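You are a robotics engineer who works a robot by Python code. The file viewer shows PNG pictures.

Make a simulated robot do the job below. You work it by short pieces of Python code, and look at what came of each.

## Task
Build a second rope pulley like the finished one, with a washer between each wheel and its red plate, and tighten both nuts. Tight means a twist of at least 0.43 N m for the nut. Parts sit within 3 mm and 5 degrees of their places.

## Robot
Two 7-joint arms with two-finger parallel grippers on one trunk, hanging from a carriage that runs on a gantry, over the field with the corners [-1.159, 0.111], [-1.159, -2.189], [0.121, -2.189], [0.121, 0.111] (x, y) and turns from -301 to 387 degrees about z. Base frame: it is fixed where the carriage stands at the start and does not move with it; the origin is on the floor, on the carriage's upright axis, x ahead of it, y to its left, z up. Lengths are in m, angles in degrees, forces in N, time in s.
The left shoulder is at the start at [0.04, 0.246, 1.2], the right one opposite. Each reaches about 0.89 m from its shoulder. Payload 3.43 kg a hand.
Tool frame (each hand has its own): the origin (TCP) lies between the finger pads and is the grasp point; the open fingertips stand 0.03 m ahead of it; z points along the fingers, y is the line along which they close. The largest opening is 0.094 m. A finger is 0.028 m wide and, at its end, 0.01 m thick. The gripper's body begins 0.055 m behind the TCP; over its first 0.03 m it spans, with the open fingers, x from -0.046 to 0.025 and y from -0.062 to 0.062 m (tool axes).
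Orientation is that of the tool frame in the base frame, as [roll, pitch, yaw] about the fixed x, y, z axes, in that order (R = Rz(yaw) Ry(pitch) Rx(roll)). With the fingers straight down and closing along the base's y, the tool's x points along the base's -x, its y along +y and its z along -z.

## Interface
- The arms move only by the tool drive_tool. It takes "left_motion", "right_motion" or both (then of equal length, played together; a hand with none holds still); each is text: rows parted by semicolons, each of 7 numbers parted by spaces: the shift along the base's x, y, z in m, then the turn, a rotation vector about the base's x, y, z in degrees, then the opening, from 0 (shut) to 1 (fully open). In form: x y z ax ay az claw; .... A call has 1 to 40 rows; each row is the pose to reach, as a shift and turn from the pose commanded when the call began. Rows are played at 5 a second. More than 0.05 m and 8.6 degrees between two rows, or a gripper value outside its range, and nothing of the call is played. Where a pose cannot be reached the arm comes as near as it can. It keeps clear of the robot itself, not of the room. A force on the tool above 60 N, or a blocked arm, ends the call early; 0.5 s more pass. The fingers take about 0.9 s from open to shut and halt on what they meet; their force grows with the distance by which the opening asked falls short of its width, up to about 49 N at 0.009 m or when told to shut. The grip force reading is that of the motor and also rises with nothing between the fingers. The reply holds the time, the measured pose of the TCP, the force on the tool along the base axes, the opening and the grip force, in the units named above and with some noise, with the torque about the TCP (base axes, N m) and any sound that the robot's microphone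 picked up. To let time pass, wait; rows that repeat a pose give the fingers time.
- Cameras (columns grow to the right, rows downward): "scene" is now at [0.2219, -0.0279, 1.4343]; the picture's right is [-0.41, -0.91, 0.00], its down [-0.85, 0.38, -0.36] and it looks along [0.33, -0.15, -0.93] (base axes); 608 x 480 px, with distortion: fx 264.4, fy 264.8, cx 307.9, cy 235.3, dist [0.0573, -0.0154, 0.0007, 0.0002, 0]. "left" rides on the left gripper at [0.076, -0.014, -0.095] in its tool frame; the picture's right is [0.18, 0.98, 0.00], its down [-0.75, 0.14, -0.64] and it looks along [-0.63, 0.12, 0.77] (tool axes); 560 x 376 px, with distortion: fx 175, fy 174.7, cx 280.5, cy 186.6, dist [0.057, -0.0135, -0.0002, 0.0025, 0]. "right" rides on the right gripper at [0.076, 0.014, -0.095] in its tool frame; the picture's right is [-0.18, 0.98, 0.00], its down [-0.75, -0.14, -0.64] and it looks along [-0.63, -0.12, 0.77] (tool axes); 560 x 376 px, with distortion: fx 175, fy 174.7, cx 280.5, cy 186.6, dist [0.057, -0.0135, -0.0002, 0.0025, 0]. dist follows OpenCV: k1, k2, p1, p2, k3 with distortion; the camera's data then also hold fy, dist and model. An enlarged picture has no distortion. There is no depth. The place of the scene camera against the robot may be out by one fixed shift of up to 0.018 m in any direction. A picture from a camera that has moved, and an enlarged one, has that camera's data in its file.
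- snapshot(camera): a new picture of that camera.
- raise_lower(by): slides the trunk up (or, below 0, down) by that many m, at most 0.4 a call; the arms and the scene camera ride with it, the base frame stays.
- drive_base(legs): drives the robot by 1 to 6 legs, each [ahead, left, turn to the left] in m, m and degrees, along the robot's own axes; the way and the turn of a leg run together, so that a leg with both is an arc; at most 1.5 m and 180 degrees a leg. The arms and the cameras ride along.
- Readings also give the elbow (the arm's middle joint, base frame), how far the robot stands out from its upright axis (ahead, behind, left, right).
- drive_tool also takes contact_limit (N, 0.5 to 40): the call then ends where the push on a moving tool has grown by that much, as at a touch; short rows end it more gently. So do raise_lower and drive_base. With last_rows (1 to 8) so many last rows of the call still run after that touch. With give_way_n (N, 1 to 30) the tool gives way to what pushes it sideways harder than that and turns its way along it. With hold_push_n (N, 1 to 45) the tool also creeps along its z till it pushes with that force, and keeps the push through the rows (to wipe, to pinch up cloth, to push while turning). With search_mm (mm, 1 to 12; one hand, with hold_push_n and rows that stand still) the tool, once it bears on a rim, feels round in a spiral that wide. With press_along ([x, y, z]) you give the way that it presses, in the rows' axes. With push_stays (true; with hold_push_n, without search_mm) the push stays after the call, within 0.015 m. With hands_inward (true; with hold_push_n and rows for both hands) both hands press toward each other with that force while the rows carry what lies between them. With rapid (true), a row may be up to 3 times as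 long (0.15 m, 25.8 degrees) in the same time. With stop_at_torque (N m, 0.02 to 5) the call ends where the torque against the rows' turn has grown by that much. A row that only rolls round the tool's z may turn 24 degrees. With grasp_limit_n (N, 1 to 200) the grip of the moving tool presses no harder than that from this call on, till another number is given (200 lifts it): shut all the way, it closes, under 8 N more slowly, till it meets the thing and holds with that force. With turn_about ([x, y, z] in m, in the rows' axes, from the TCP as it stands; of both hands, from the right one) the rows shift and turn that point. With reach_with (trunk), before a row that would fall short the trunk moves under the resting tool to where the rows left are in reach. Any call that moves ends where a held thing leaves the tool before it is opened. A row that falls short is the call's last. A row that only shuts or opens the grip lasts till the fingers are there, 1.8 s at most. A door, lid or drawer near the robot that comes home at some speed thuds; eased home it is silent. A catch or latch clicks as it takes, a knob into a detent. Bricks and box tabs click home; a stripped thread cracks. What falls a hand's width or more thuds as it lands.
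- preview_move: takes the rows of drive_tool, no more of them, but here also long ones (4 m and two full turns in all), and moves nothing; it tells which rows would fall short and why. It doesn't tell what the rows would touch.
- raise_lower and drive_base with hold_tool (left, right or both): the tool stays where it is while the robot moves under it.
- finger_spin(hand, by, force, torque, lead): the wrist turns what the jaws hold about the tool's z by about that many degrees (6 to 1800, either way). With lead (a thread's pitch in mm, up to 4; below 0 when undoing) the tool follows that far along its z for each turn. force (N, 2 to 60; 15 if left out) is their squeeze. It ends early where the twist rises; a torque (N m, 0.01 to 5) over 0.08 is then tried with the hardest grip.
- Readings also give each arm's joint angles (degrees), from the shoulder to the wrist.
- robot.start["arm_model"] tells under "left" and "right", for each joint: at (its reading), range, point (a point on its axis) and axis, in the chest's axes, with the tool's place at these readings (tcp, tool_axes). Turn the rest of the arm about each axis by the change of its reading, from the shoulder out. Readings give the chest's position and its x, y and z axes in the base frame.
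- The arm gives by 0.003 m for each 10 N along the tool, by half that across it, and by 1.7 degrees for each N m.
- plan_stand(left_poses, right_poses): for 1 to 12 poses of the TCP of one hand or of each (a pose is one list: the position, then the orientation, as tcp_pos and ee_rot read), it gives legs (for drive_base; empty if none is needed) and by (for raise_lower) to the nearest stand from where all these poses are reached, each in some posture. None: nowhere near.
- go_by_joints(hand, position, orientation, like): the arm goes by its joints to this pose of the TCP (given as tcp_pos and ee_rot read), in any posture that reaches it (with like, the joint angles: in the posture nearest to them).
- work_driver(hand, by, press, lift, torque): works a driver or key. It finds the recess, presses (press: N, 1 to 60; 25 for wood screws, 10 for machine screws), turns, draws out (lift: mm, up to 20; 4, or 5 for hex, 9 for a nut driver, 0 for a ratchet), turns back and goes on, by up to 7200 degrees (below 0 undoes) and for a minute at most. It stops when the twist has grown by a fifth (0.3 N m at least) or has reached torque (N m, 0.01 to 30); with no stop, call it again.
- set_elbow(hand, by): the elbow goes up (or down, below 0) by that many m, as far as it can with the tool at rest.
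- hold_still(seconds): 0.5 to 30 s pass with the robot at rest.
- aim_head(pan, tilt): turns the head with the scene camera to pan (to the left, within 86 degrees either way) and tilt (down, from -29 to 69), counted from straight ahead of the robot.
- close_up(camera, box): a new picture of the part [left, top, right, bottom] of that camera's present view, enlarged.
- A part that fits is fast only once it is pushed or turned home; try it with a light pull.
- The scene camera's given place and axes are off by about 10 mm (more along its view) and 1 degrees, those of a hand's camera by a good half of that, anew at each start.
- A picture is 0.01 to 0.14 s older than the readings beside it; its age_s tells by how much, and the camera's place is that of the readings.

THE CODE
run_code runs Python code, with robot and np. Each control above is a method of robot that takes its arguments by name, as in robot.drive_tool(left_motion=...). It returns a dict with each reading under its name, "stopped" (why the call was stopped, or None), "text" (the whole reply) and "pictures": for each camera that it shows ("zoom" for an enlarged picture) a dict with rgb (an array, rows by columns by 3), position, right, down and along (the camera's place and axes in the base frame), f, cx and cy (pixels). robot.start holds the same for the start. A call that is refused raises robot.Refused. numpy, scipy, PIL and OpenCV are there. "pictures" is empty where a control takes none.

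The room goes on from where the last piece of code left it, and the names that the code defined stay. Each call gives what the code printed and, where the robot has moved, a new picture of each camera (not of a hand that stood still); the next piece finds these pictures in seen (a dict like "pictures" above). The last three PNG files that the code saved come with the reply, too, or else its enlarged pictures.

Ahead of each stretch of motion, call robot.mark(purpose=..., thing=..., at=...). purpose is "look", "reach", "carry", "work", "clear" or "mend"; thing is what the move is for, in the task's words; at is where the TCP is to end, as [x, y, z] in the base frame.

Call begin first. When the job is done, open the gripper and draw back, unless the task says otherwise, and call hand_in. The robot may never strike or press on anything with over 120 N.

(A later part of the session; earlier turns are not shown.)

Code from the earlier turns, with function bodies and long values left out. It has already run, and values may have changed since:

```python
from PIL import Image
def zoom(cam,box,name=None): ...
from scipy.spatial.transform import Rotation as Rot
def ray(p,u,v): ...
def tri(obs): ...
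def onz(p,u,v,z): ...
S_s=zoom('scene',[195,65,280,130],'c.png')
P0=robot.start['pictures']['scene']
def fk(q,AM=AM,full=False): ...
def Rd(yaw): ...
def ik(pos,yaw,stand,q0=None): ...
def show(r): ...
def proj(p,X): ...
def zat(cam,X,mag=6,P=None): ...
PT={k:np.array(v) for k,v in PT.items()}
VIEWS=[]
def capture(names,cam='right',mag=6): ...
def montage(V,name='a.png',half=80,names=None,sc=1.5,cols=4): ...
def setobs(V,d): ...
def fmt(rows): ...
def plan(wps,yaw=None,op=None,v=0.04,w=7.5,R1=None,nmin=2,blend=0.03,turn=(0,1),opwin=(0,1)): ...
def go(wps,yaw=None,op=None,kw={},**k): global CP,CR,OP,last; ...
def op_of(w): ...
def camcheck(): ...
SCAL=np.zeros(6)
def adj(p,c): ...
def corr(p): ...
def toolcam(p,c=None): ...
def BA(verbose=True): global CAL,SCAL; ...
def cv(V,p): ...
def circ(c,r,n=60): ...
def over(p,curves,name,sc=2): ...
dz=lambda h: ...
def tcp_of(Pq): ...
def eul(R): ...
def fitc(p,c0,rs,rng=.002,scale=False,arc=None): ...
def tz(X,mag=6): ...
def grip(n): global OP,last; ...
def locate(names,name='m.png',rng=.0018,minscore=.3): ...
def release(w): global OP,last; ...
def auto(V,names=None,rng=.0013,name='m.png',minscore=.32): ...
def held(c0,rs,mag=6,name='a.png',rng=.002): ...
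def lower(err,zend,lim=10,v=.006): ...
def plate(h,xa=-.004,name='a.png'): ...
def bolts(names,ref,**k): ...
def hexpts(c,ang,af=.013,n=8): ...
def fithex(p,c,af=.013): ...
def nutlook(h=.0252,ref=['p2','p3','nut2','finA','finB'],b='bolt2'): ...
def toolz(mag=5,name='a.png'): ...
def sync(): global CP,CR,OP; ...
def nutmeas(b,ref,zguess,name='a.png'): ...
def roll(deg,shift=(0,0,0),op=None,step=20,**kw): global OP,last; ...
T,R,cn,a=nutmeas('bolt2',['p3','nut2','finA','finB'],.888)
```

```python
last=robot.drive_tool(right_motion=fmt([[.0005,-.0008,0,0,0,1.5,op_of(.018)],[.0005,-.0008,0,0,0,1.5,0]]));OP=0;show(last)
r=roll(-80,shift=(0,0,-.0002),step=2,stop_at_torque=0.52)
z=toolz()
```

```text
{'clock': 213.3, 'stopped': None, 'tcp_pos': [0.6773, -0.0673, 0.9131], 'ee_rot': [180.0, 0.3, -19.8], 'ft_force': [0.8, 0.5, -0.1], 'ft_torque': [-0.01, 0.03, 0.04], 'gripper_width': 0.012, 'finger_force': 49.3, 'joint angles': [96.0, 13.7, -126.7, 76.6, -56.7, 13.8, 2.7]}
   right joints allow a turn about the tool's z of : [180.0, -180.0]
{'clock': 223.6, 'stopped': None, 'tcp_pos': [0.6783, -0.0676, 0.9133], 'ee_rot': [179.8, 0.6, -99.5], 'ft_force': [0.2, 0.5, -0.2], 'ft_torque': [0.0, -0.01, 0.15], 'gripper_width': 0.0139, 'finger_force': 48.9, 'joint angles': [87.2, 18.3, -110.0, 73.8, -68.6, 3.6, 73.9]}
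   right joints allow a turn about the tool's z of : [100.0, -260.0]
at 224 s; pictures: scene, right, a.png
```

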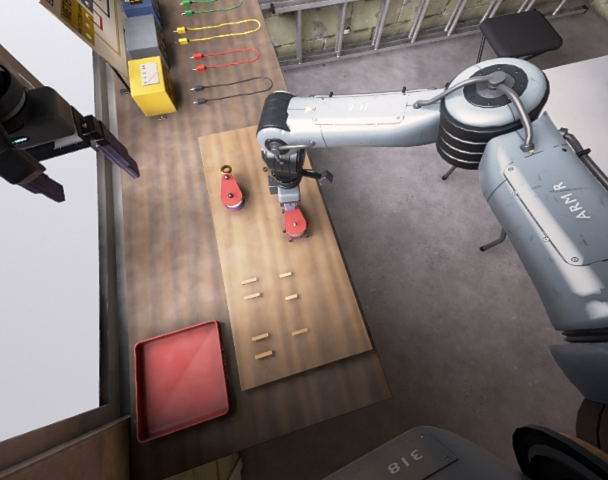

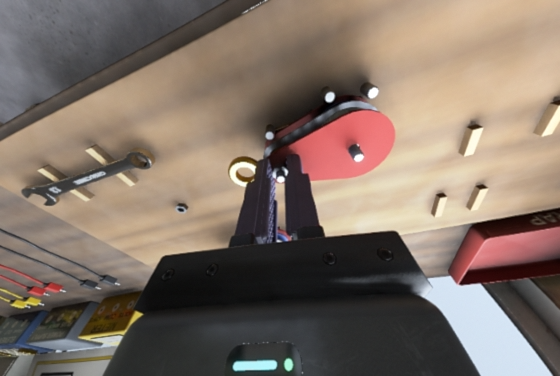

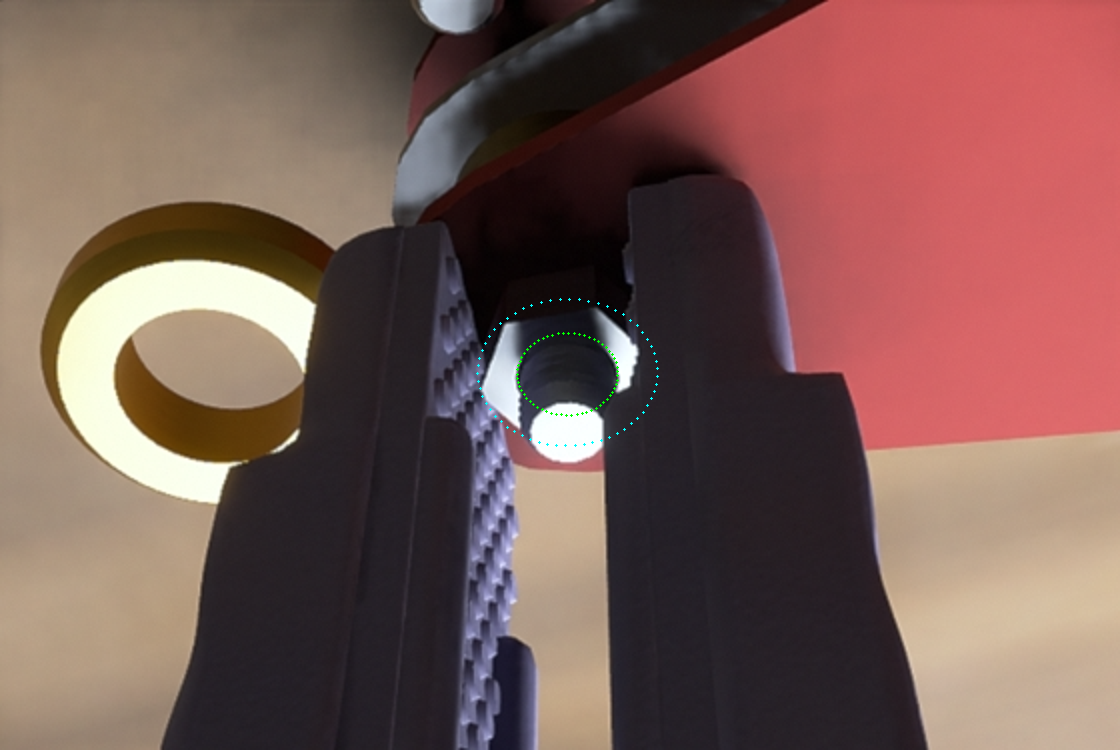

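```python
robot.mark(purpose='clear',thing='nut',at=[.678,-.0675,.95])
release(.024)
sync()
T,R,cn,a=nutmeas('bolt2',['p2','p3','nut2'],.888);V=VIEWS[-1]
SP1=cv(V,zat('right',[.86,-.11,.85],3));Image.fromarray(SP1['rgb']).resize((1120,752)).save('b.png')
SPs=adj(zat('scene',[.9,-.11,.85],6),SCAL);Image.fromarray(SPs['rgb']).resize((1216,960)).save('c.png')
for st in [(0.118,-0.13,1.3,40),(0.118,-0.15,1.3,47),(0.118,-0.18,1.3,55)]:
    print(st)
    for p in [[.8364,-.0272,.868,-90],[.89,-.11,.872,180],[.617,-.067,.915,0],[.617,-.067,.915,-150],[.617,0,.91,-90],[.70,0,.91,-110]]:
        q,e=ik(p[:3],p[3],st);print(p,q.round(0),round(e,1))
    Rb=Rot.from_euler('z',st[3],degrees=True).as_matrix();print('left hand',Rb@[.553,.167,0]+st[:3],'elbow',Rb@[.317,.344,0]+st[:3])
```

```text
{'clock': 224.5, 'stopped': None, 'tcp_pos': [0.6783, -0.0676, 0.9133], 'ee_rot': [179.8, 0.6, -100.0], 'ft_force': [0.0, -1.1, -0.3], 'ft_torque': [0.03, -0.01, -0.06], 'gripper_width': 0.0237, 'finger_force': 0.0, 'joint angles': [87.2, 18.4, -110.0, 73.8, -68.7, 3.5, 74.3]}
   left_mean force : [-0.22, -0.04, -0.06]
   right_mean force : [-0.16, -0.12, 0.0]
   right joints allow a turn about the tool's z of : [100.0, -260.0]
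view 32 ['p2', 'p3', 'nut2']
p2 [-0.7 -0. ] [3.53] 0.68  | p3 [-0.6 -0. ] [3.54] 0.8  | nut2 [-0.5  0. ] [4.19] 0.74  | 
res {'p2': 0.1, 'p3': 0.0, 'nut2': 0.0} TCP [ 0.6778 -0.0685  0.9133] [179.73   0.72 -99.92] CP [ 0.6783 -0.0676  0.9133]
bolt [ 0.6779 -0.0676  0.8952] 0.64 nut top [ 0.6779 -0.0676  0.8879] hex 21.7 0.63 nut in tool [-0.0006 -0.0001  0.0255] hand yaw -99.92
(0.118, -0.13, 1.3, 40)
[0.8364, -0.0272, 0.868, -90] [  81.   28. -113.   40.  -66.   15.   57.] 0.0
[0.89, -0.11, 0.872, 180] [  79.   30. -118.   26.  -65.   25.  135.] 0.0
[0.617, -0.067, 0.915, 0] [  93.   50. -116.  110.  -67.   -6.    8.] 0.0
[0.617, -0.067, 0.915, -150] [  90.   51. -112.  110.  -69.   -8.  158.] 0.0
[0.617, 0, 0.91, -90] [  92.   39. -116.  101.  -65.   -3.  101.] 0.0
[0.7, 0, 0.91, -110] [  91.   39. -115.   85.  -66.    3.  107.] 0.0
left hand [0.4343 0.3534 1.3   ] elbow [0.1397 0.3373 1.3   ]
(0.118, -0.15, 1.3, 47)
[0.8364, -0.0272, 0.868, -90] [  82.   40. -113.   51.  -64.   12.   63.] 0.0
[0.89, -0.11, 0.872, 180] [  79.   44. -110.   41.  -66.   15.  138.] 0.0
[0.617, -0.067, 0.915, 0] [  92.   58. -116.  114.  -68.   -8.   11.] 0.0
[0.617, -0.067, 0.915, -150] [  89.   59. -111.  114.  -70.   -9.  160.] 0.0
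[0.617, 0, 0.91, -90] [  92.   46. -116.  104.  -66.   -5.  104.] 0.0
[0.7, 0, 0.91, -110] [  91.   47. -114.   89.  -66.    1.  110.] 0.0
left hand [0.373  0.3683 1.3   ] elbow [0.0826 0.3164 1.3   ]
(0.118, -0.18, 1.3, 55)
[0.8364, -0.0272, 0.868, -90] [  84.   50. -116.   59.  -61.   12.   68.] 0.0
[0.89, -0.11, 0.872, 180] [  81.   56. -112.   52.  -63.   14.  145.] 0.0
[0.617, -0.067, 0.915, 0] [  90.   66. -114.  116.  -69.  -10.   14.] 0.0
[0.617, -0.067, 0.915, -150] [  87.   66. -109.  116.  -70.  -11.  163.] 0.0
[0.617, 0, 0.91, -90] [  91.   54. -115.  107.  -67.   -6.  107.] 0.0
[0.7, 0, 0.91, -110] [  90.   55. -113.   93.  -67.   -1.  112.] 0.0
left hand [0.2984 0.3688 1.3   ] elbow [0.018 0.277 1.3  ]
at 225 s; pictures: scene, right, a.png, b.png, c.png
```

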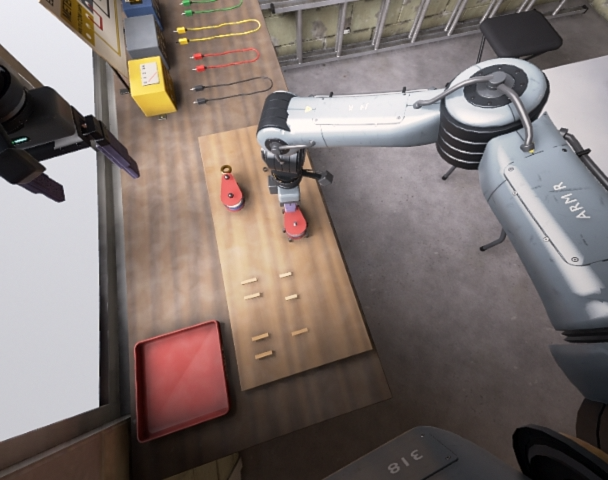

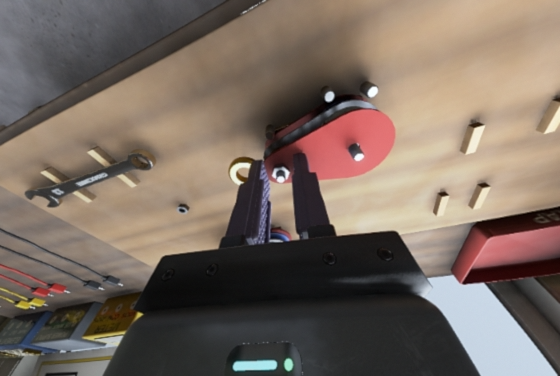

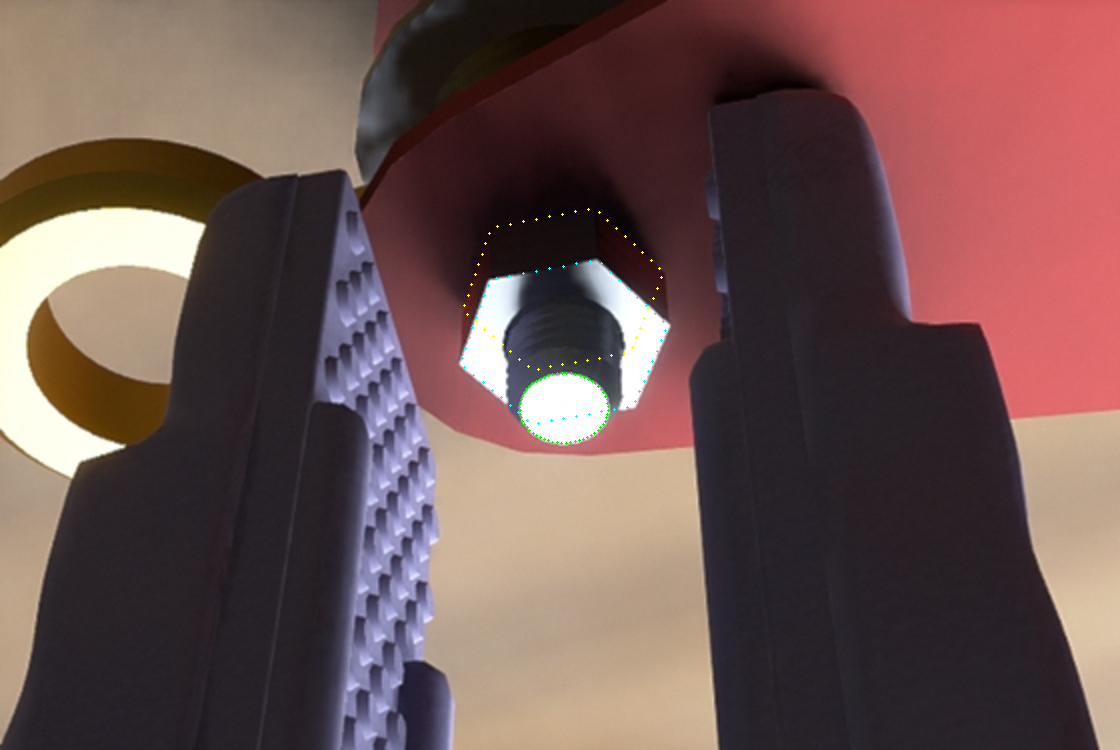

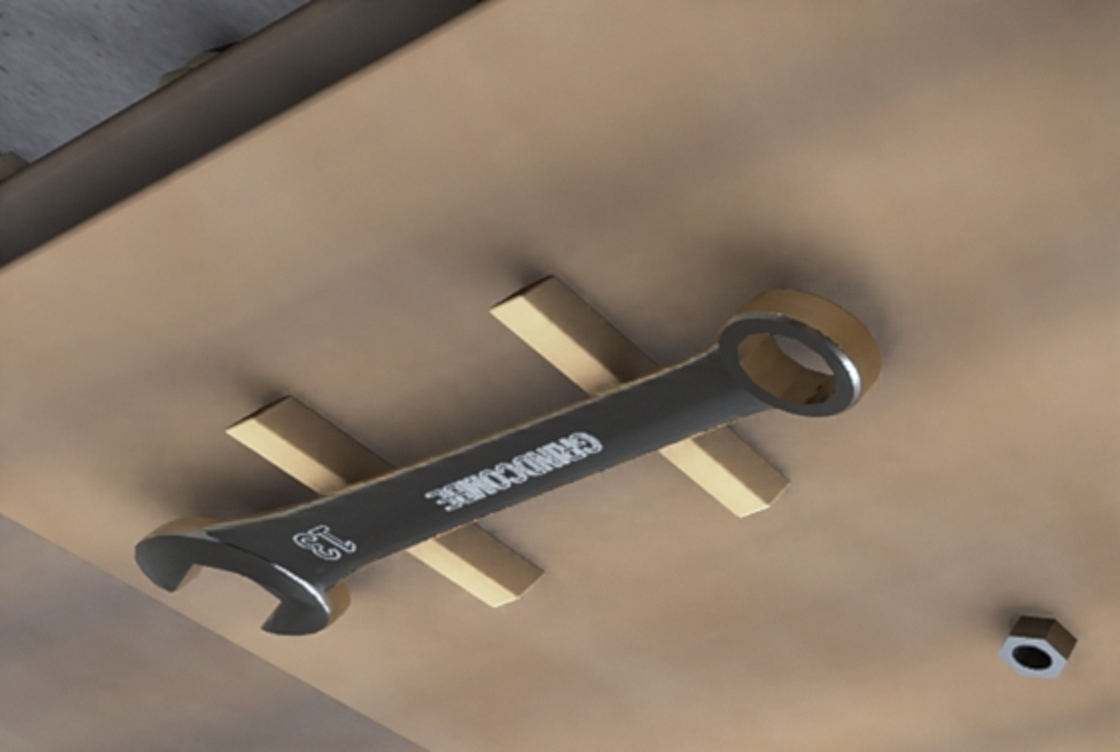

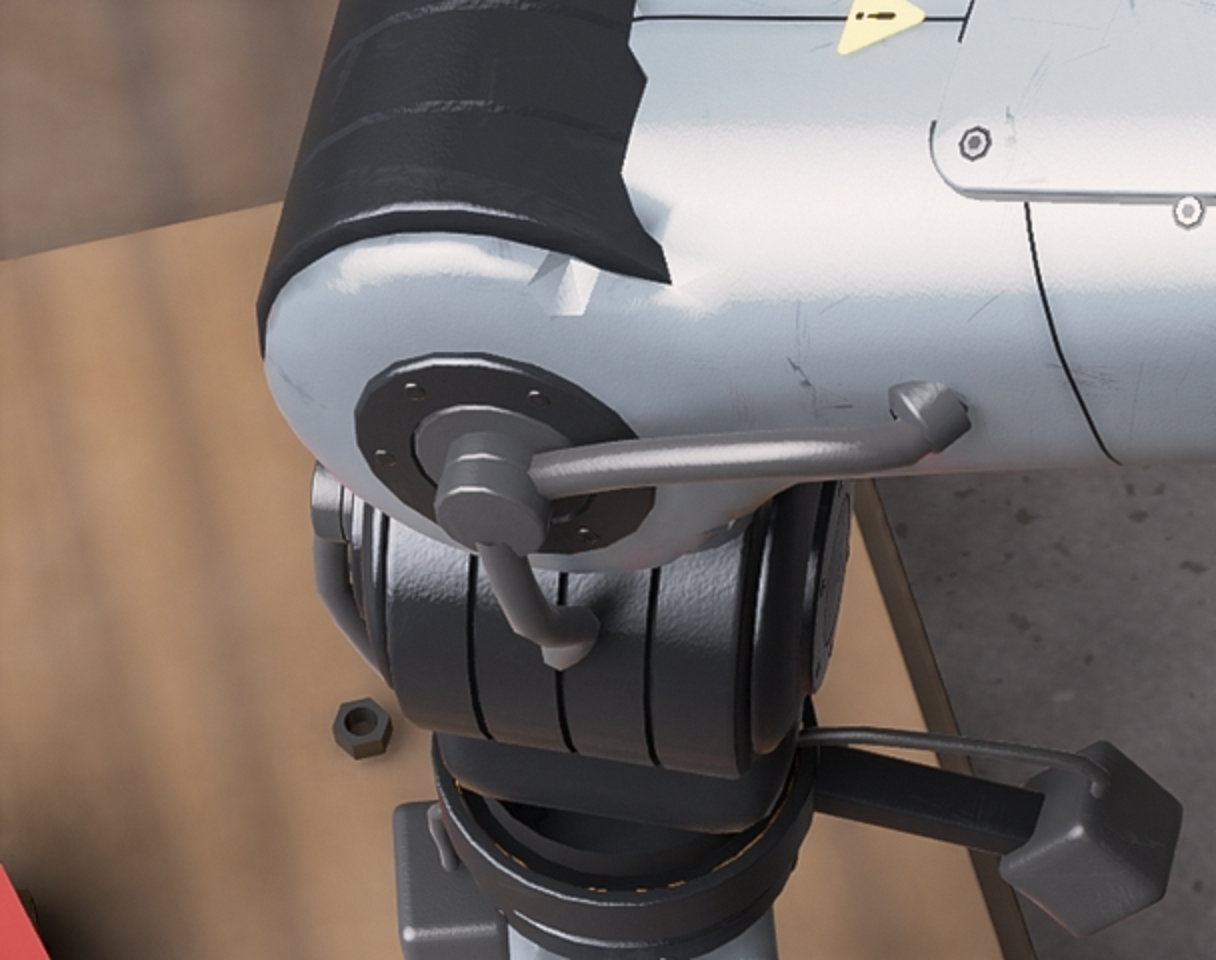

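```python
P1=robot.snapshot(camera='scene')['pictures']['scene']
print(tri([(adj(P0,SCAL),51,397),(adj(P1,SCAL),100,404)]))
print('ring',tri([(adj(S_s,SCAL),366,357),(SP1,787/2,368/2)]))
print('blocks',tri([(adj(S_s,SCAL),272,306),(SP1,742/2,517/2)]),tri([(adj(S_s,SCAL),218,184),(SP1,495/2,607/2)]),tri([(adj(S_s,SCAL),394,270),(SP1,490/2,311/2)]))
print(robot.plan_stand(right_poses=[[.8364,-.0272,.868,180,0,-90],[.895,-.11,.872,180,0,180],[.617,-.067,.915,180,0,-60]])['text'])
zoom('scene',[0,300,230,480],'a.png')
```

```text
(array([0.336 , 0.4964, 0.7696]), [np.float64(0.9), np.float64(0.9)])
ring (array([ 0.8157, -0.1068,  0.8505]), [np.float64(0.4), np.float64(0.4)])
blocks (array([ 0.8596, -0.082 ,  0.8445]), [np.float64(0.0), np.float64(0.0)]) (array([ 0.9288, -0.0821,  0.8447]), [np.float64(0.3), np.float64(0.3)]) (array([ 0.8565, -0.1319,  0.8469]), [np.float64(0.3), np.float64(0.3)])
legs: [[0.0, 0.0, 60.0]]
by: -0.1
at 225 s; pictures: scene, a.png
```

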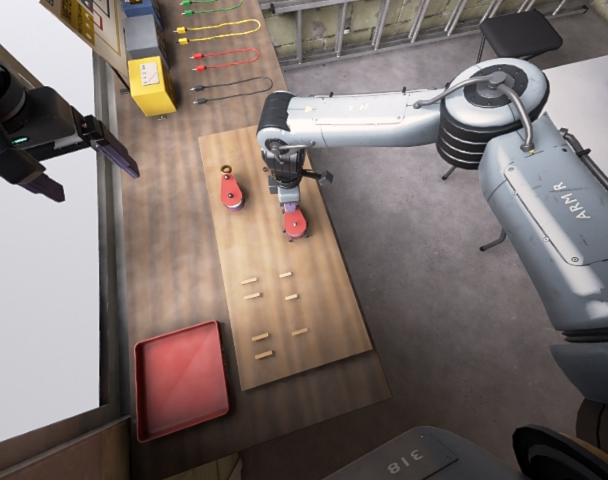

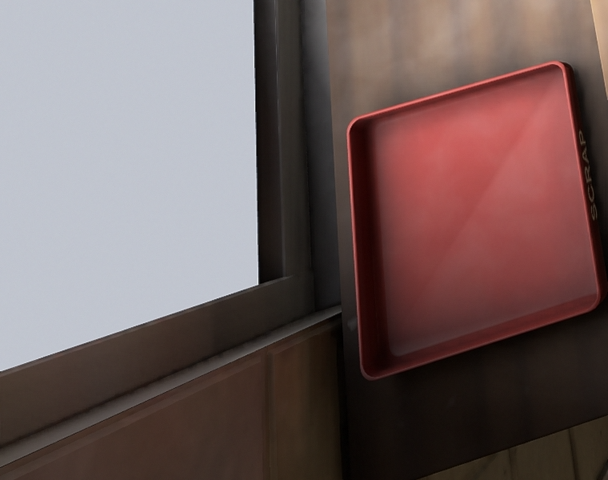

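```python
PT['bolt2']=np.array([.6779,-.0676,.8952]);A1=a
CP=T.copy();CR=Rot.from_euler('xyz',[179.9,.45,-100],degrees=True).as_matrix()
robot.mark(purpose='reach',thing='nut',at=[.8364,-.0272,.868])
go([[CP[0],CP[1],.96],[.71,-.06,.96]],yaw=-90,turn=(.4,1),blend=.018)
last=robot.drive_base(legs=[[-.0082,-.0594,0],[-.0691,-.1133,47]],hold_tool='right');print(last['text'])
```

```text
{'clock': 225.6, 'stopped': None, 'tcp_pos': [0.7129, -0.0601, 0.9606], 'ee_rot': [179.7, 0.3, -89.9], 'ft_force': [0.1, -0.2, -0.2], 'ft_torque': [0.02, 0.01, 0.0], 'gripper_width': 0.0237, 'finger_force': 0.0, 'joint angles': [94.2, 13.5, -115.3, 67.1, -68.8, 13.5, 62.9]}
   right joints allow a turn about the tool's z of : [120.0, -250.0]
clock: 234.4
left_tcp_pos: [0.2986, 0.3412, 1.2062]
left_ee_rot: [-179.9, -0.2, -125.2]
left_ft_force: [0.4, 0.4, -0.1]
left_ft_torque: [-0.01, 0.01, -0.01]
left_gripper_width: 0.0942
left_finger_force: 0.1
left_joint angles: [124.0, 21.4, -116.4, 80.6, -83.3, 33.1, 143.7]
left_elbow: [0.0196, 0.249, 1.4749]
right_tcp_pos: [0.7126, -0.0613, 0.9587]
right_ee_rot: [179.9, 0.2, -89.7]
right_ft_force: [0.2, 1.0, 0.1]
right_ft_torque: [0.0, -0.05, 0.02]
right_gripper_width: 0.0237
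right_finger_force: 0.0
right_joint angles: [97.7, 61.7, -114.4, 98.1, -71.8, 1.2, 90.3]
right_elbow: [0.6811, -0.3313, 1.3155]
trunk travel left (down, up): [-0.615, 0.166]
robot x, y, heading: [0.1159, -0.2086, 54.8]
stands out: [0.608, 0.094, 0.426, 0.608]
chest position: [0.1168, -0.2097, 1.3023]
chest axes: [[0.5776, 0.8164, 0.0], [-0.8164, 0.5776, 0.0], [0.0, 0.0, 1.0]]
head pan, tilt: [-24.3, 68.8]
at 234 s; pictures: scene, right, left
```

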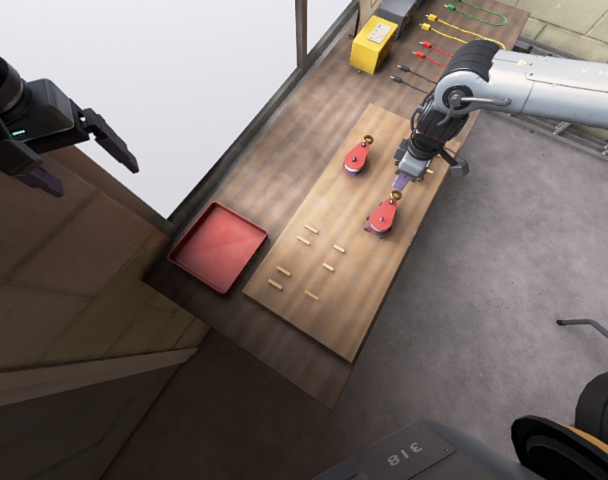

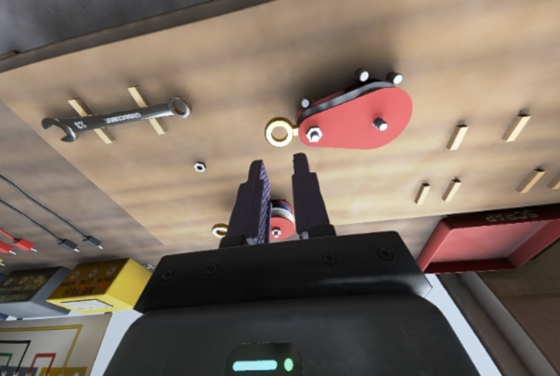

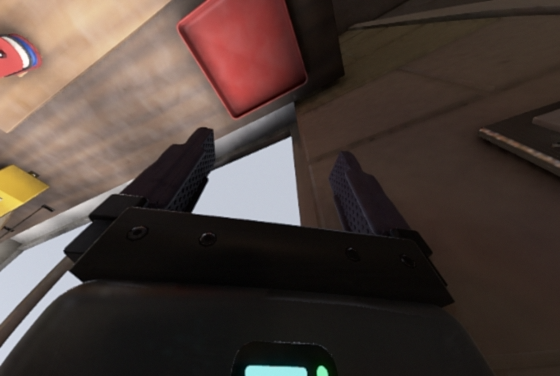

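```python
PT['axle']=np.array([.6178,-.0665,.8952])
T,R,V=bolts(['axle','bolt2'],['p2','p3','nut2'],rng=.003)
ze=cv(V,zat('right',[.70,-.067,.875],5));cr,rr,s=fitc(ze,PT['bolt2']+[.035,0,-.0207],[.0089],rng=.003)
print('eye dir',np.degrees(np.arctan2(*(cr-PT['bolt2'])[1::-1])),'bolts',np.degrees(np.arctan2(*(PT['bolt2']-PT['axle'])[1::-1])))
SP2=cv(V,zat('right',[.8157,-.1068,.85],6))
CP=T.copy();CR=Rot.from_euler('xyz',[179.85,.2,-89.75],degrees=True).as_matrix()
go([[.8364,-.0273,.945],[.8364,-.0273,.89]],yaw=-90,blend=.04)
T,R,V=locate(['nut2','bolt2','finB'])
c,z=held([0,0,T[2]-.8428],[.0042],6,None);a,c2,s=fithex(z,c);print(a,c2,s)
over(z,[circ(c,.0042),hexpts(c2,a)],'a.png',1.5);Image.fromarray(SP2['rgb']).resize((1120,752)).save('b.png')
```

```text
view 33 ['p2', 'p3', 'nut2']
p2 [ 0.5 -0.4] [3.51] 0.67  | p3 [ 0.3 -0.3] [3.53] 0.8  | nut2 [-0.1 -0.5] [4.16] 0.82  | 
res {'p2': 0.4, 'p3': 0.3, 'nut2': 0.1} TCP [ 0.7126 -0.0607  0.9591] [-179.96    0.24  -89.76] CP [ 0.71 -0.06  0.96]
view 34 ['axle', 'bolt2']
axle [-0.1 -0.1] [3.02] 0.63  | bolt2 [-0.2 -0.1] [3.04] 0.56  | 
axle [ 0.6176 -0.0666  0.8952]
bolt2 [ 0.6777 -0.0677  0.8952]
eye dir -2.3246336865575206 bolts -1.1058488213755864
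{'clock': 235.9, 'stopped': None, 'tcp_pos': [0.835, -0.0294, 0.8903], 'ee_rot': [179.8, 0.2, -89.7], 'ft_force': [-0.1, -0.1, 0.3], 'ft_torque': [-0.01, 0.0, -0.04], 'gripper_width': 0.0237, 'finger_force': 0.1, 'joint angles': [86.0, 45.5, -116.3, 55.4, -63.7, 13.8, 68.2]}
   right joints allow a turn about the tool's z of : [120.0, -250.0]
view 34 ['nut2', 'finB']
nut2 [-0.1 -0.2] [4.21] 0.75  | finB [ 0.2 -0.4] [3.02] 0.09 DROP | 
res {'nut2': 0.1} TCP [ 0.8352 -0.0292  0.8901] [179.83   0.2  -89.76] CP [ 0.8364 -0.0273  0.89  ]
held [-1.7949 -1.3366 47.3175] [4.2333] 0.76
30.191744160170543 [-0.0018 -0.0014  0.0473] 0.6741795213651
at 236 s; pictures: scene, right, m.png, a.png, b.png
```

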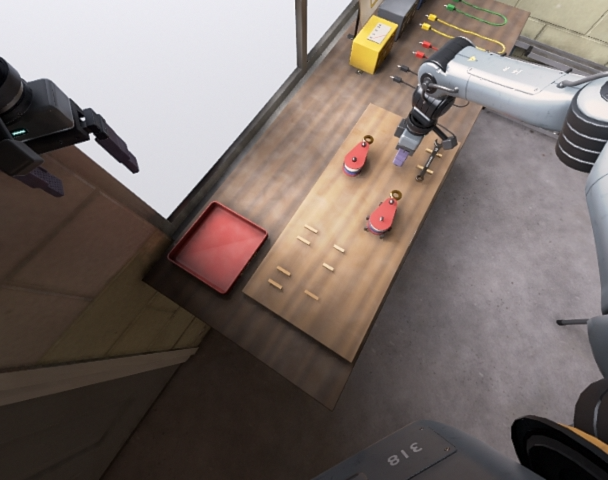

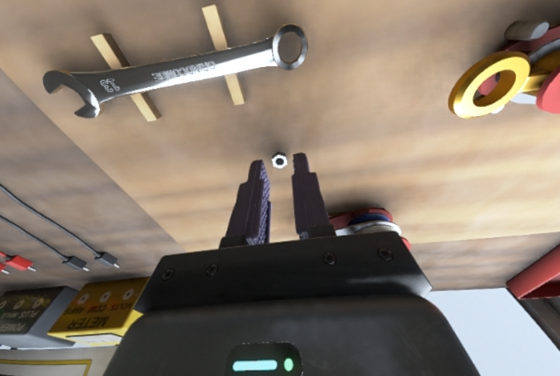

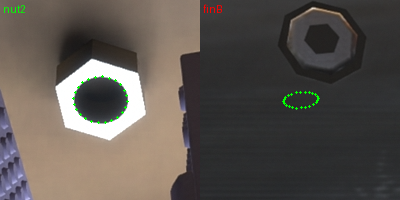

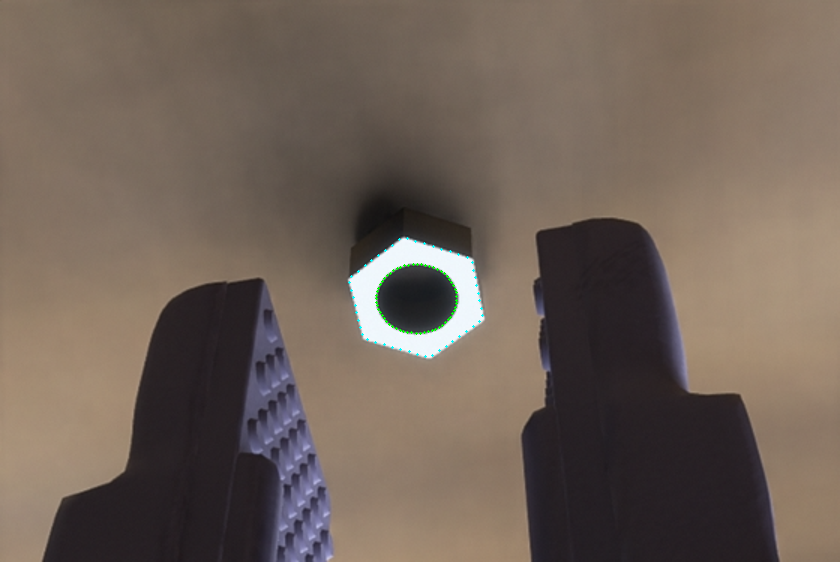

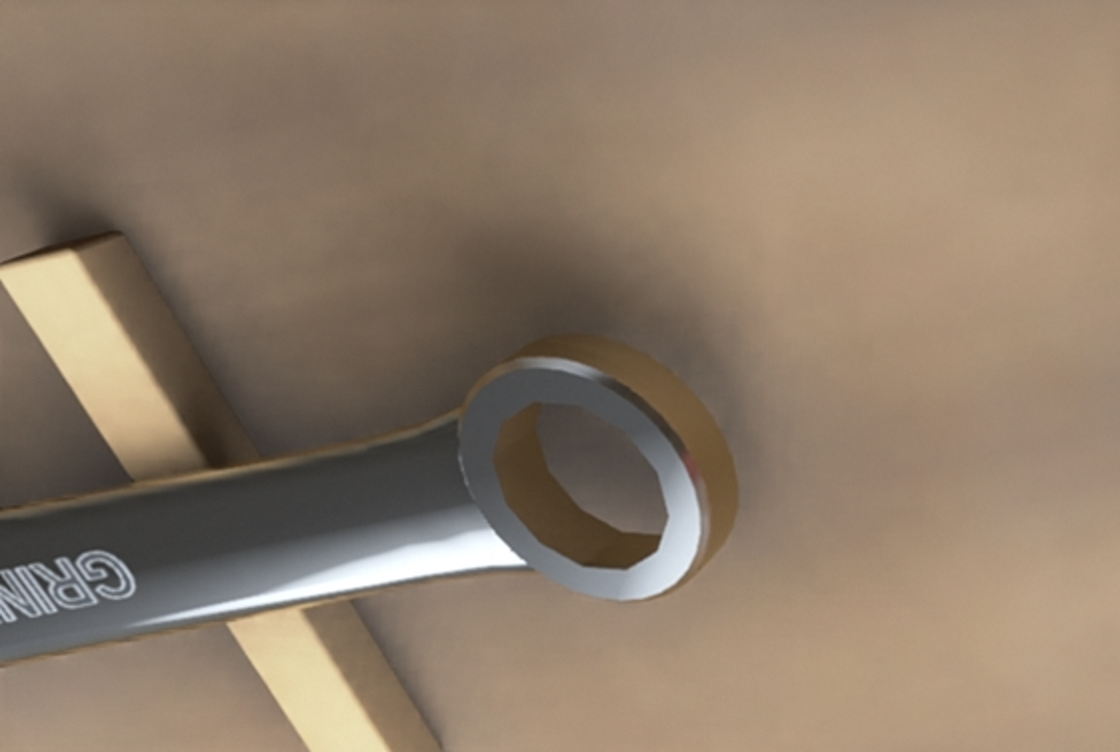

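```python
SP3=cv(V,zoom('right',[243,15,336,78]));SP4=cv(V,zoom('right',[30,58,135,130]));SP5=cv(V,zoom('right',[30,0,330,200]))
CP=T.copy();CR=Rot.from_euler('xyz',[179.85,.2,-89.75],degrees=True).as_matrix()
go([[.8364,-.0273,.883],[.8364,-.0273,.8675]],v=.008,yaw=-90,kw=dict(contact_limit=6))
T,R,V=locate(['nut2'])
c,z=held([0,0,T[2]-.8428],[.0042],6,None);a,c2,s=fithex(z,c);print(a,c2,s)
over(z,[circ(c,.0042),hexpts(c2,a)],'a.png',1.5)
Image.fromarray(SP3['rgb']).resize((1120,752),Image.BICUBIC).save('b.png');Image.fromarray(SP4['rgb']).resize((1120,752),Image.BICUBIC).save('c.png')
```

```text
{'clock': 237.2, 'stopped': None, 'tcp_pos': [0.837, -0.0247, 0.8679], 'ee_rot': [-179.8, -0.2, -90.2], 'ft_force': [0.0, 0.3, 0.9], 'ft_torque': [-0.01, -0.01, -0.03], 'gripper_width': 0.0237, 'finger_force': 0.1, 'joint angles': [83.9, 42.5, -119.0, 51.5, -60.5, 15.9, 69.4]}
   right joints allow a turn about the tool's z of : [120.0, -250.0]
view 35 ['nut2']
nut2 [0.4 0.4] [4.29] 0.78  | 
res {'nut2': 0.1} TCP [ 0.837  -0.0263  0.8689] [-179.75   -0.23  -90.25] CP [ 0.8364 -0.0273  0.8675]
held [ 0.8247  0.7351 26.142 ] [4.2793] 0.78
30.048478347822346 [0.0008 0.0007 0.0261] 0.6992355052319974
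at 237 s; pictures: scene, right, a.png, b.png, c.png
```

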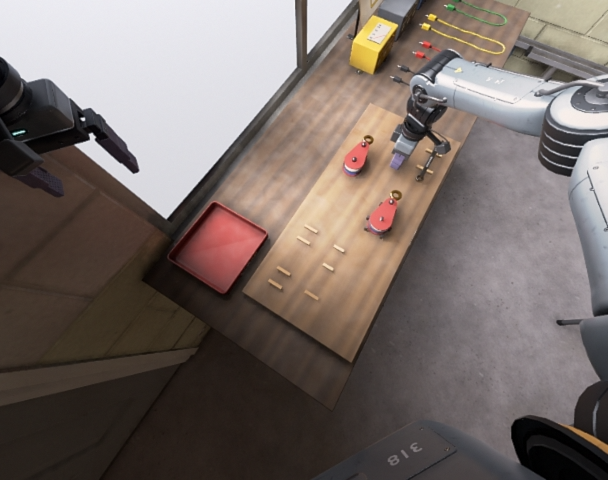

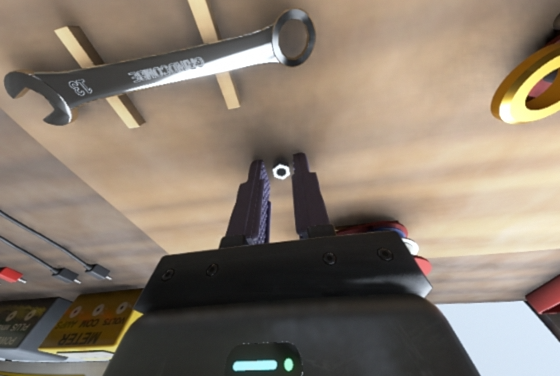

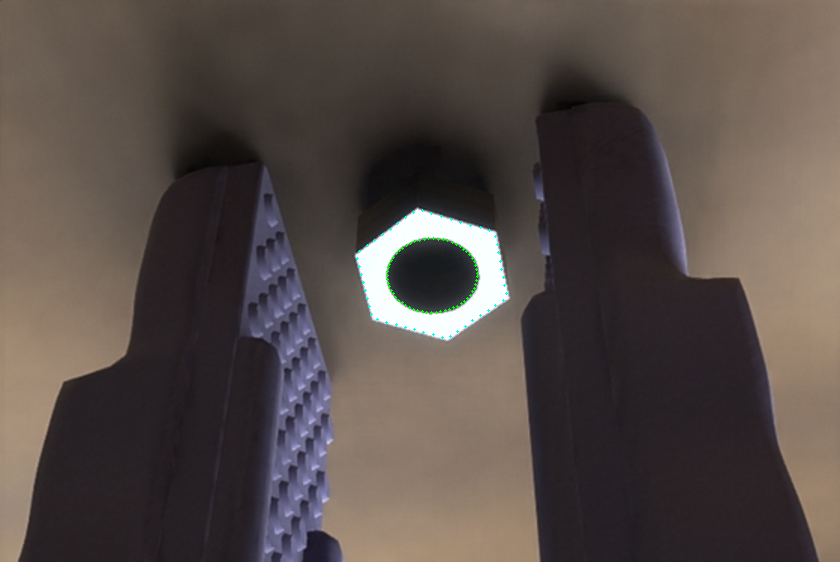

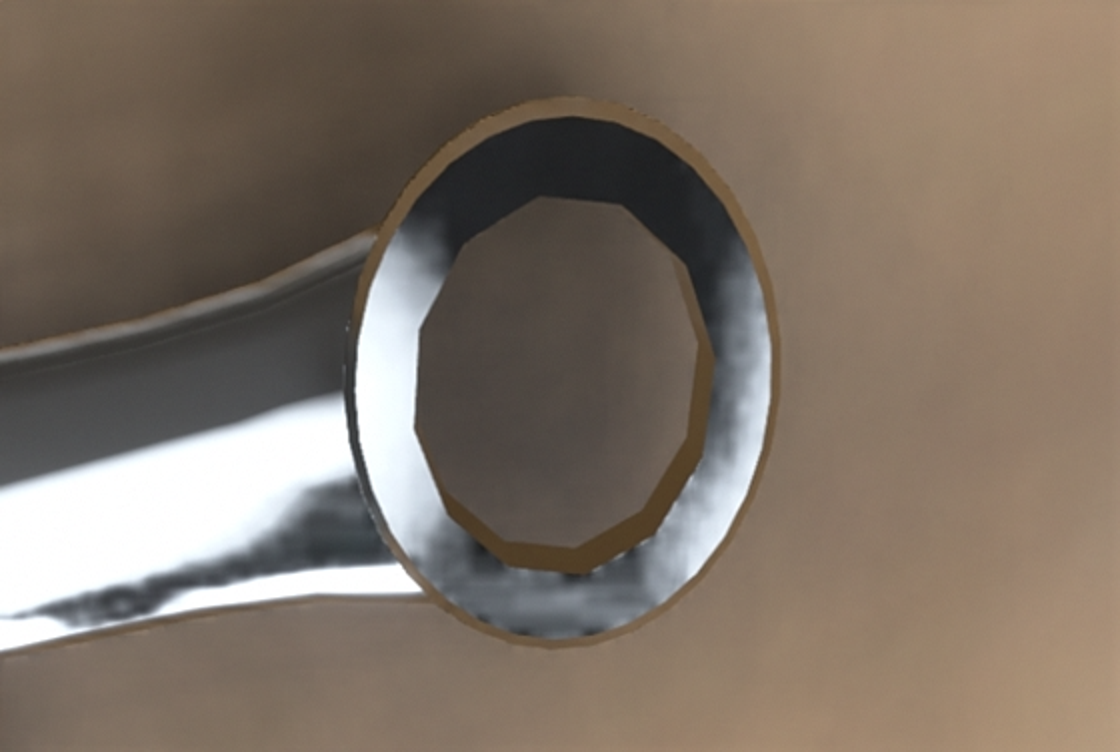

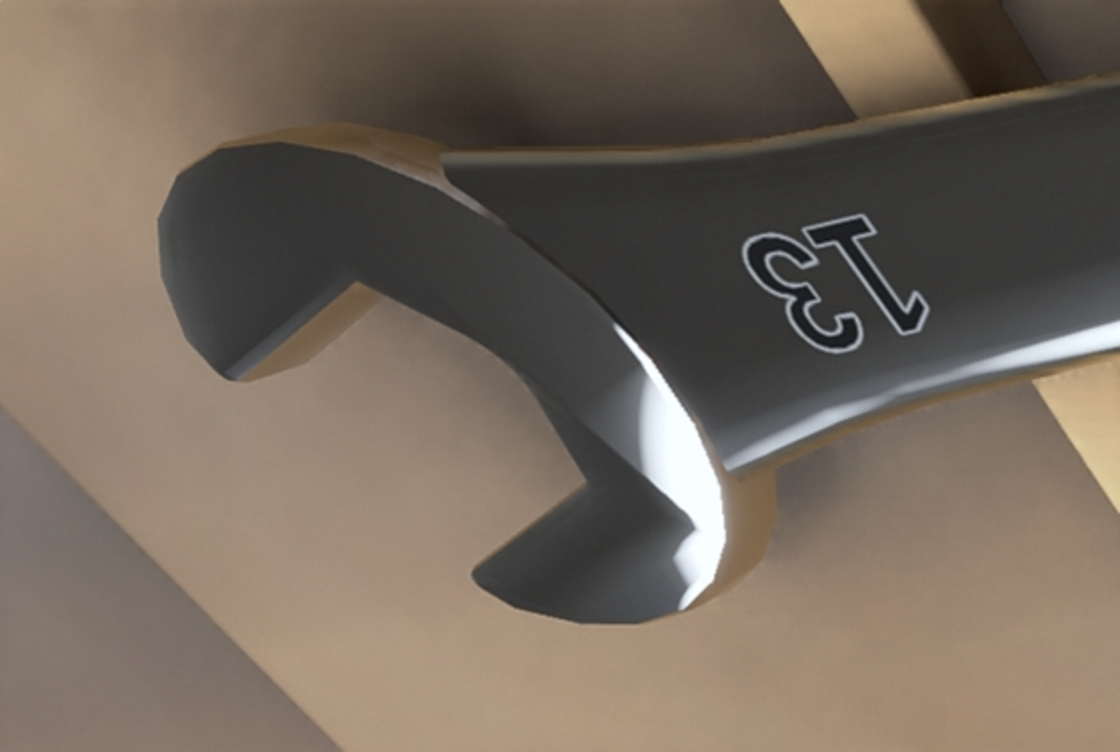

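```python
SP6=cv(V,zoom('right',[0,55,120,135]));SP7=cv(V,zoom('right',[0,0,330,220]))
last=robot.drive_tool(right_motion=fmt([[-.0004,-.0008,0,0,0,0,op_of(.019)],[-.0004,-.0008,0,0,0,0,0]]),grasp_limit_n=25);OP=0;show(last);CP=CP+[-.0004,-.0008,0]
CR=Rot.from_euler('xyz',[-179.9,-.1,-90.1],degrees=True).as_matrix()
robot.mark(purpose='carry',thing='nut',at=[.6176,-.0666,.9185])
go([[CP[0],CP[1],.945],[.6176,-.0666,.955],[.6176,-.0666,.932]],yaw=-45,turn=(.15,.9),blend=.022)
c,z=held([0,0,.0252],[.0042],6,None);a,c2,s=fithex(z,c);print(a,c2,s)
T,R,V=bolts(['bolt2'],['p2','p3','finA','finB'],rng=.0025)
print('world err',PT['axle']-(T+R@(c+dz(.0065))))
over(z,[circ(c,.0042),hexpts(c2,a),circ(R.T@(PT['axle']-T),.003),circ(R.T@(PT['axle']-dz(.0138)-T),.004)],'a.png',2)
```

```text
{'clock': 238.3, 'stopped': None, 'tcp_pos': [0.8362, -0.0267, 0.8683], 'ee_rot': [-179.8, -0.1, -90.2], 'ft_force': [-1.2, -0.6, 0.6], 'ft_torque': [0.02, 0.03, 0.02], 'gripper_width': 0.0127, 'finger_force': 15.2, 'joint angles': [84.0, 42.8, -118.9, 51.9, -60.5, 15.6, 69.4]}
   right joints allow a turn about the tool's z of : [120.0, -250.0]
{'clock': 240.9, 'stopped': None, 'tcp_pos': [0.6192, -0.0645, 0.931], 'ee_rot': [-179.9, 0.1, -45.2], 'ft_force': [-0.2, 0.0, 0.2], 'ft_torque': [-0.02, 0.01, -0.03], 'gripper_width': 0.0123, 'finger_force': 23.8, 'joint angles': [97.4, 59.6, -119.6, 113.4, -66.9, -5.7, 61.6]}
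   right joints allow a turn about the tool's z of : [110.0, -240.0]
held [-0.1408 -0.2013 25.2   ] [4.2451] 0.66
29.661659172344784 [-0.0001 -0.0002  0.0252] 0.5435208410821261
view 36 ['p2', 'p3', 'finA', 'finB']
p2 [ 0.1 -0.7] [3.52] 0.69  | p3 [-0.1 -0.6] [3.51] 0.6  | finA [-0.2 -0. ] [3.05] 0.58  | finB [0.1 0.1] [3.01] 0.56  | 
res {'p2': 0.9, 'p3': 0.5, 'finA': 0.8, 'finB': 0.4} TCP [ 0.6196 -0.0651  0.9302] [-179.79    0.32  -45.28] CP [ 0.6176 -0.0666  0.932 ]
view 37 ['bolt2']
bolt2 [-0.1 -0.3] [3.01] 0.66  | 
bolt2 [ 0.6776 -0.068   0.8952]
world err [-0.0019 -0.0019 -0.0033]
at 241 s; pictures: scene, right, m.png, n.png, a.png
```

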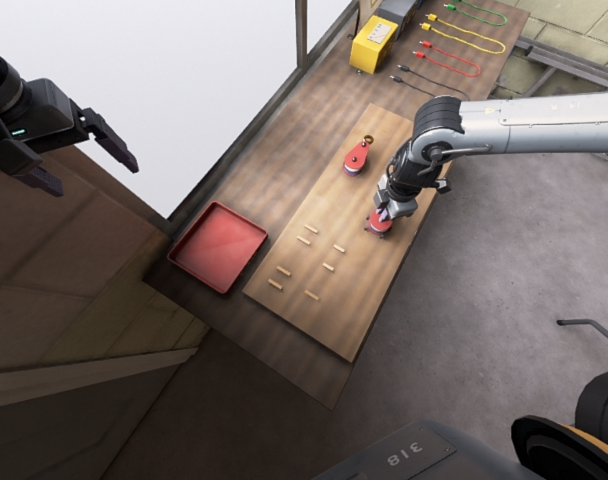

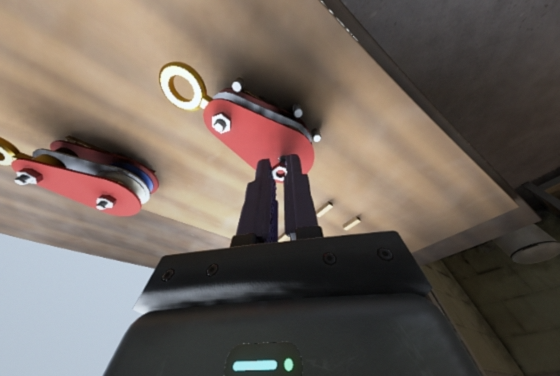

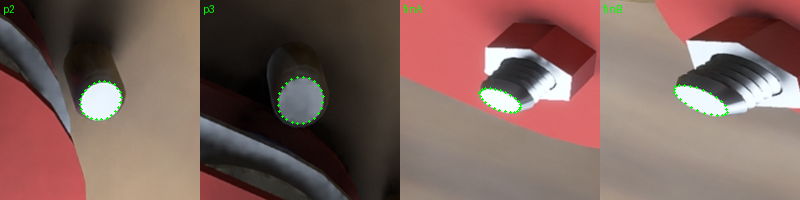

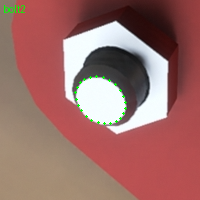

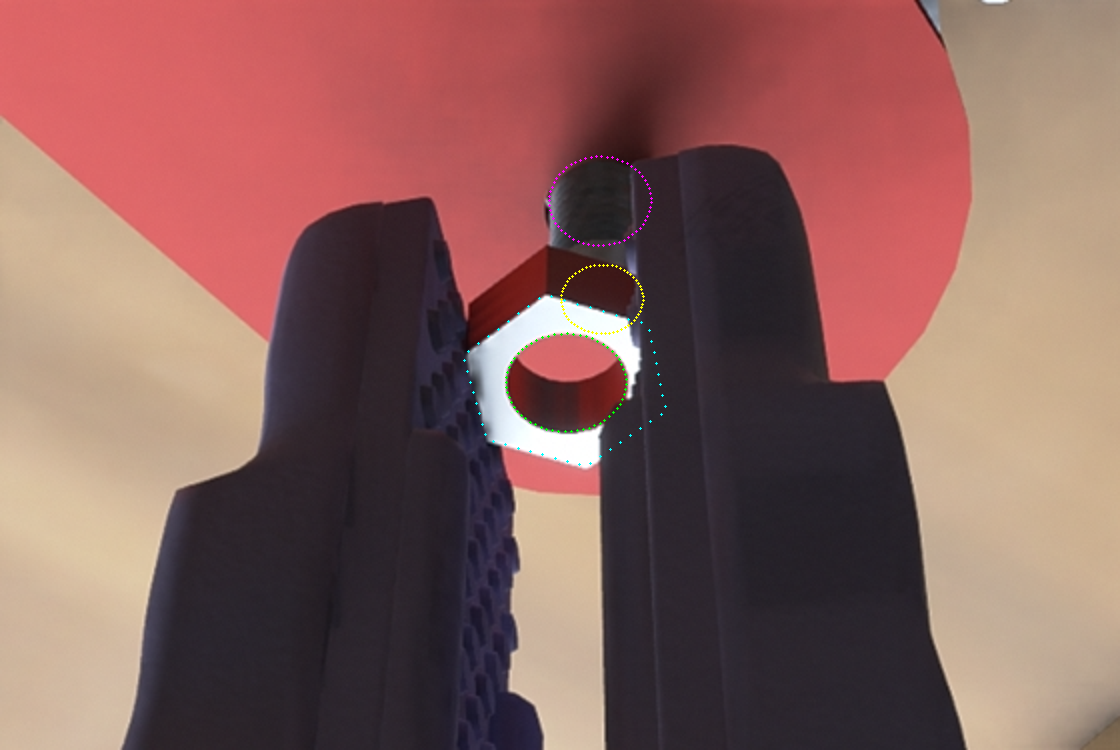

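```python
CP=T.copy();tx=CP[:2]+[-.0016,-.0017]
go([[*tx,CP[2]-.001],[*tx,.9155]],v=.002,kw=dict(contact_limit=4),blend=.001);CP[:2]=tx
T,R,V=nutlook(ref=['p2','p3','finA','finB'],b='axle')
```

```text
{'clock': 243.8, 'stopped': "stopped in row 11 (right hand): the force on the tool changed by as much as was asked; the commanded pose now lies on the row's line, as far along as the tool got", 'tcp_pos': [0.6165, -0.0664, 0.9193], 'ee_rot': [-179.9, 0.2, -45.2], 'ft_force': [-0.4, -0.4, -0.1], 'ft_torque': [0.0, 0.03, 0.02], 'gripper_width': 0.0123, 'finger_force': 23.7, 'joint angles': [95.7, 59.3, -119.9, 112.9, -65.5, -6.9, 61.3]}
   right joints allow a turn about the tool's z of : [110.0, -240.0]
   stopped in row 11 (right hand) : the force on the tool changed by as much as was asked; the commanded pose now lies on the row's line, as far along as the tool got
held [ 0.0973 -0.1941 25.2   ] [4.1706] 0.66
hex 30.013540792064013 [-0.     -0.0002  0.0252] 0.5730990513926127
view 37 ['p2', 'p3', 'finA']
p2 [-0.3  0.5] [3.54] 0.69  | p3 [-0.2  0.5] [3.53] 0.47  | finA [-2.  -1.5] [2.25] 0.43 DROP | 
res {'p2': 0.1, 'p3': 0.0} TCP [ 0.6174 -0.0671  0.9192] [-179.8     0.24  -45.2 ] CP [ 0.618  -0.0668  0.9193]
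bolt in tool [-0.0001 -0.0004  0.024 ]
at 244 s; pictures: scene, right, m.png, a.png
```

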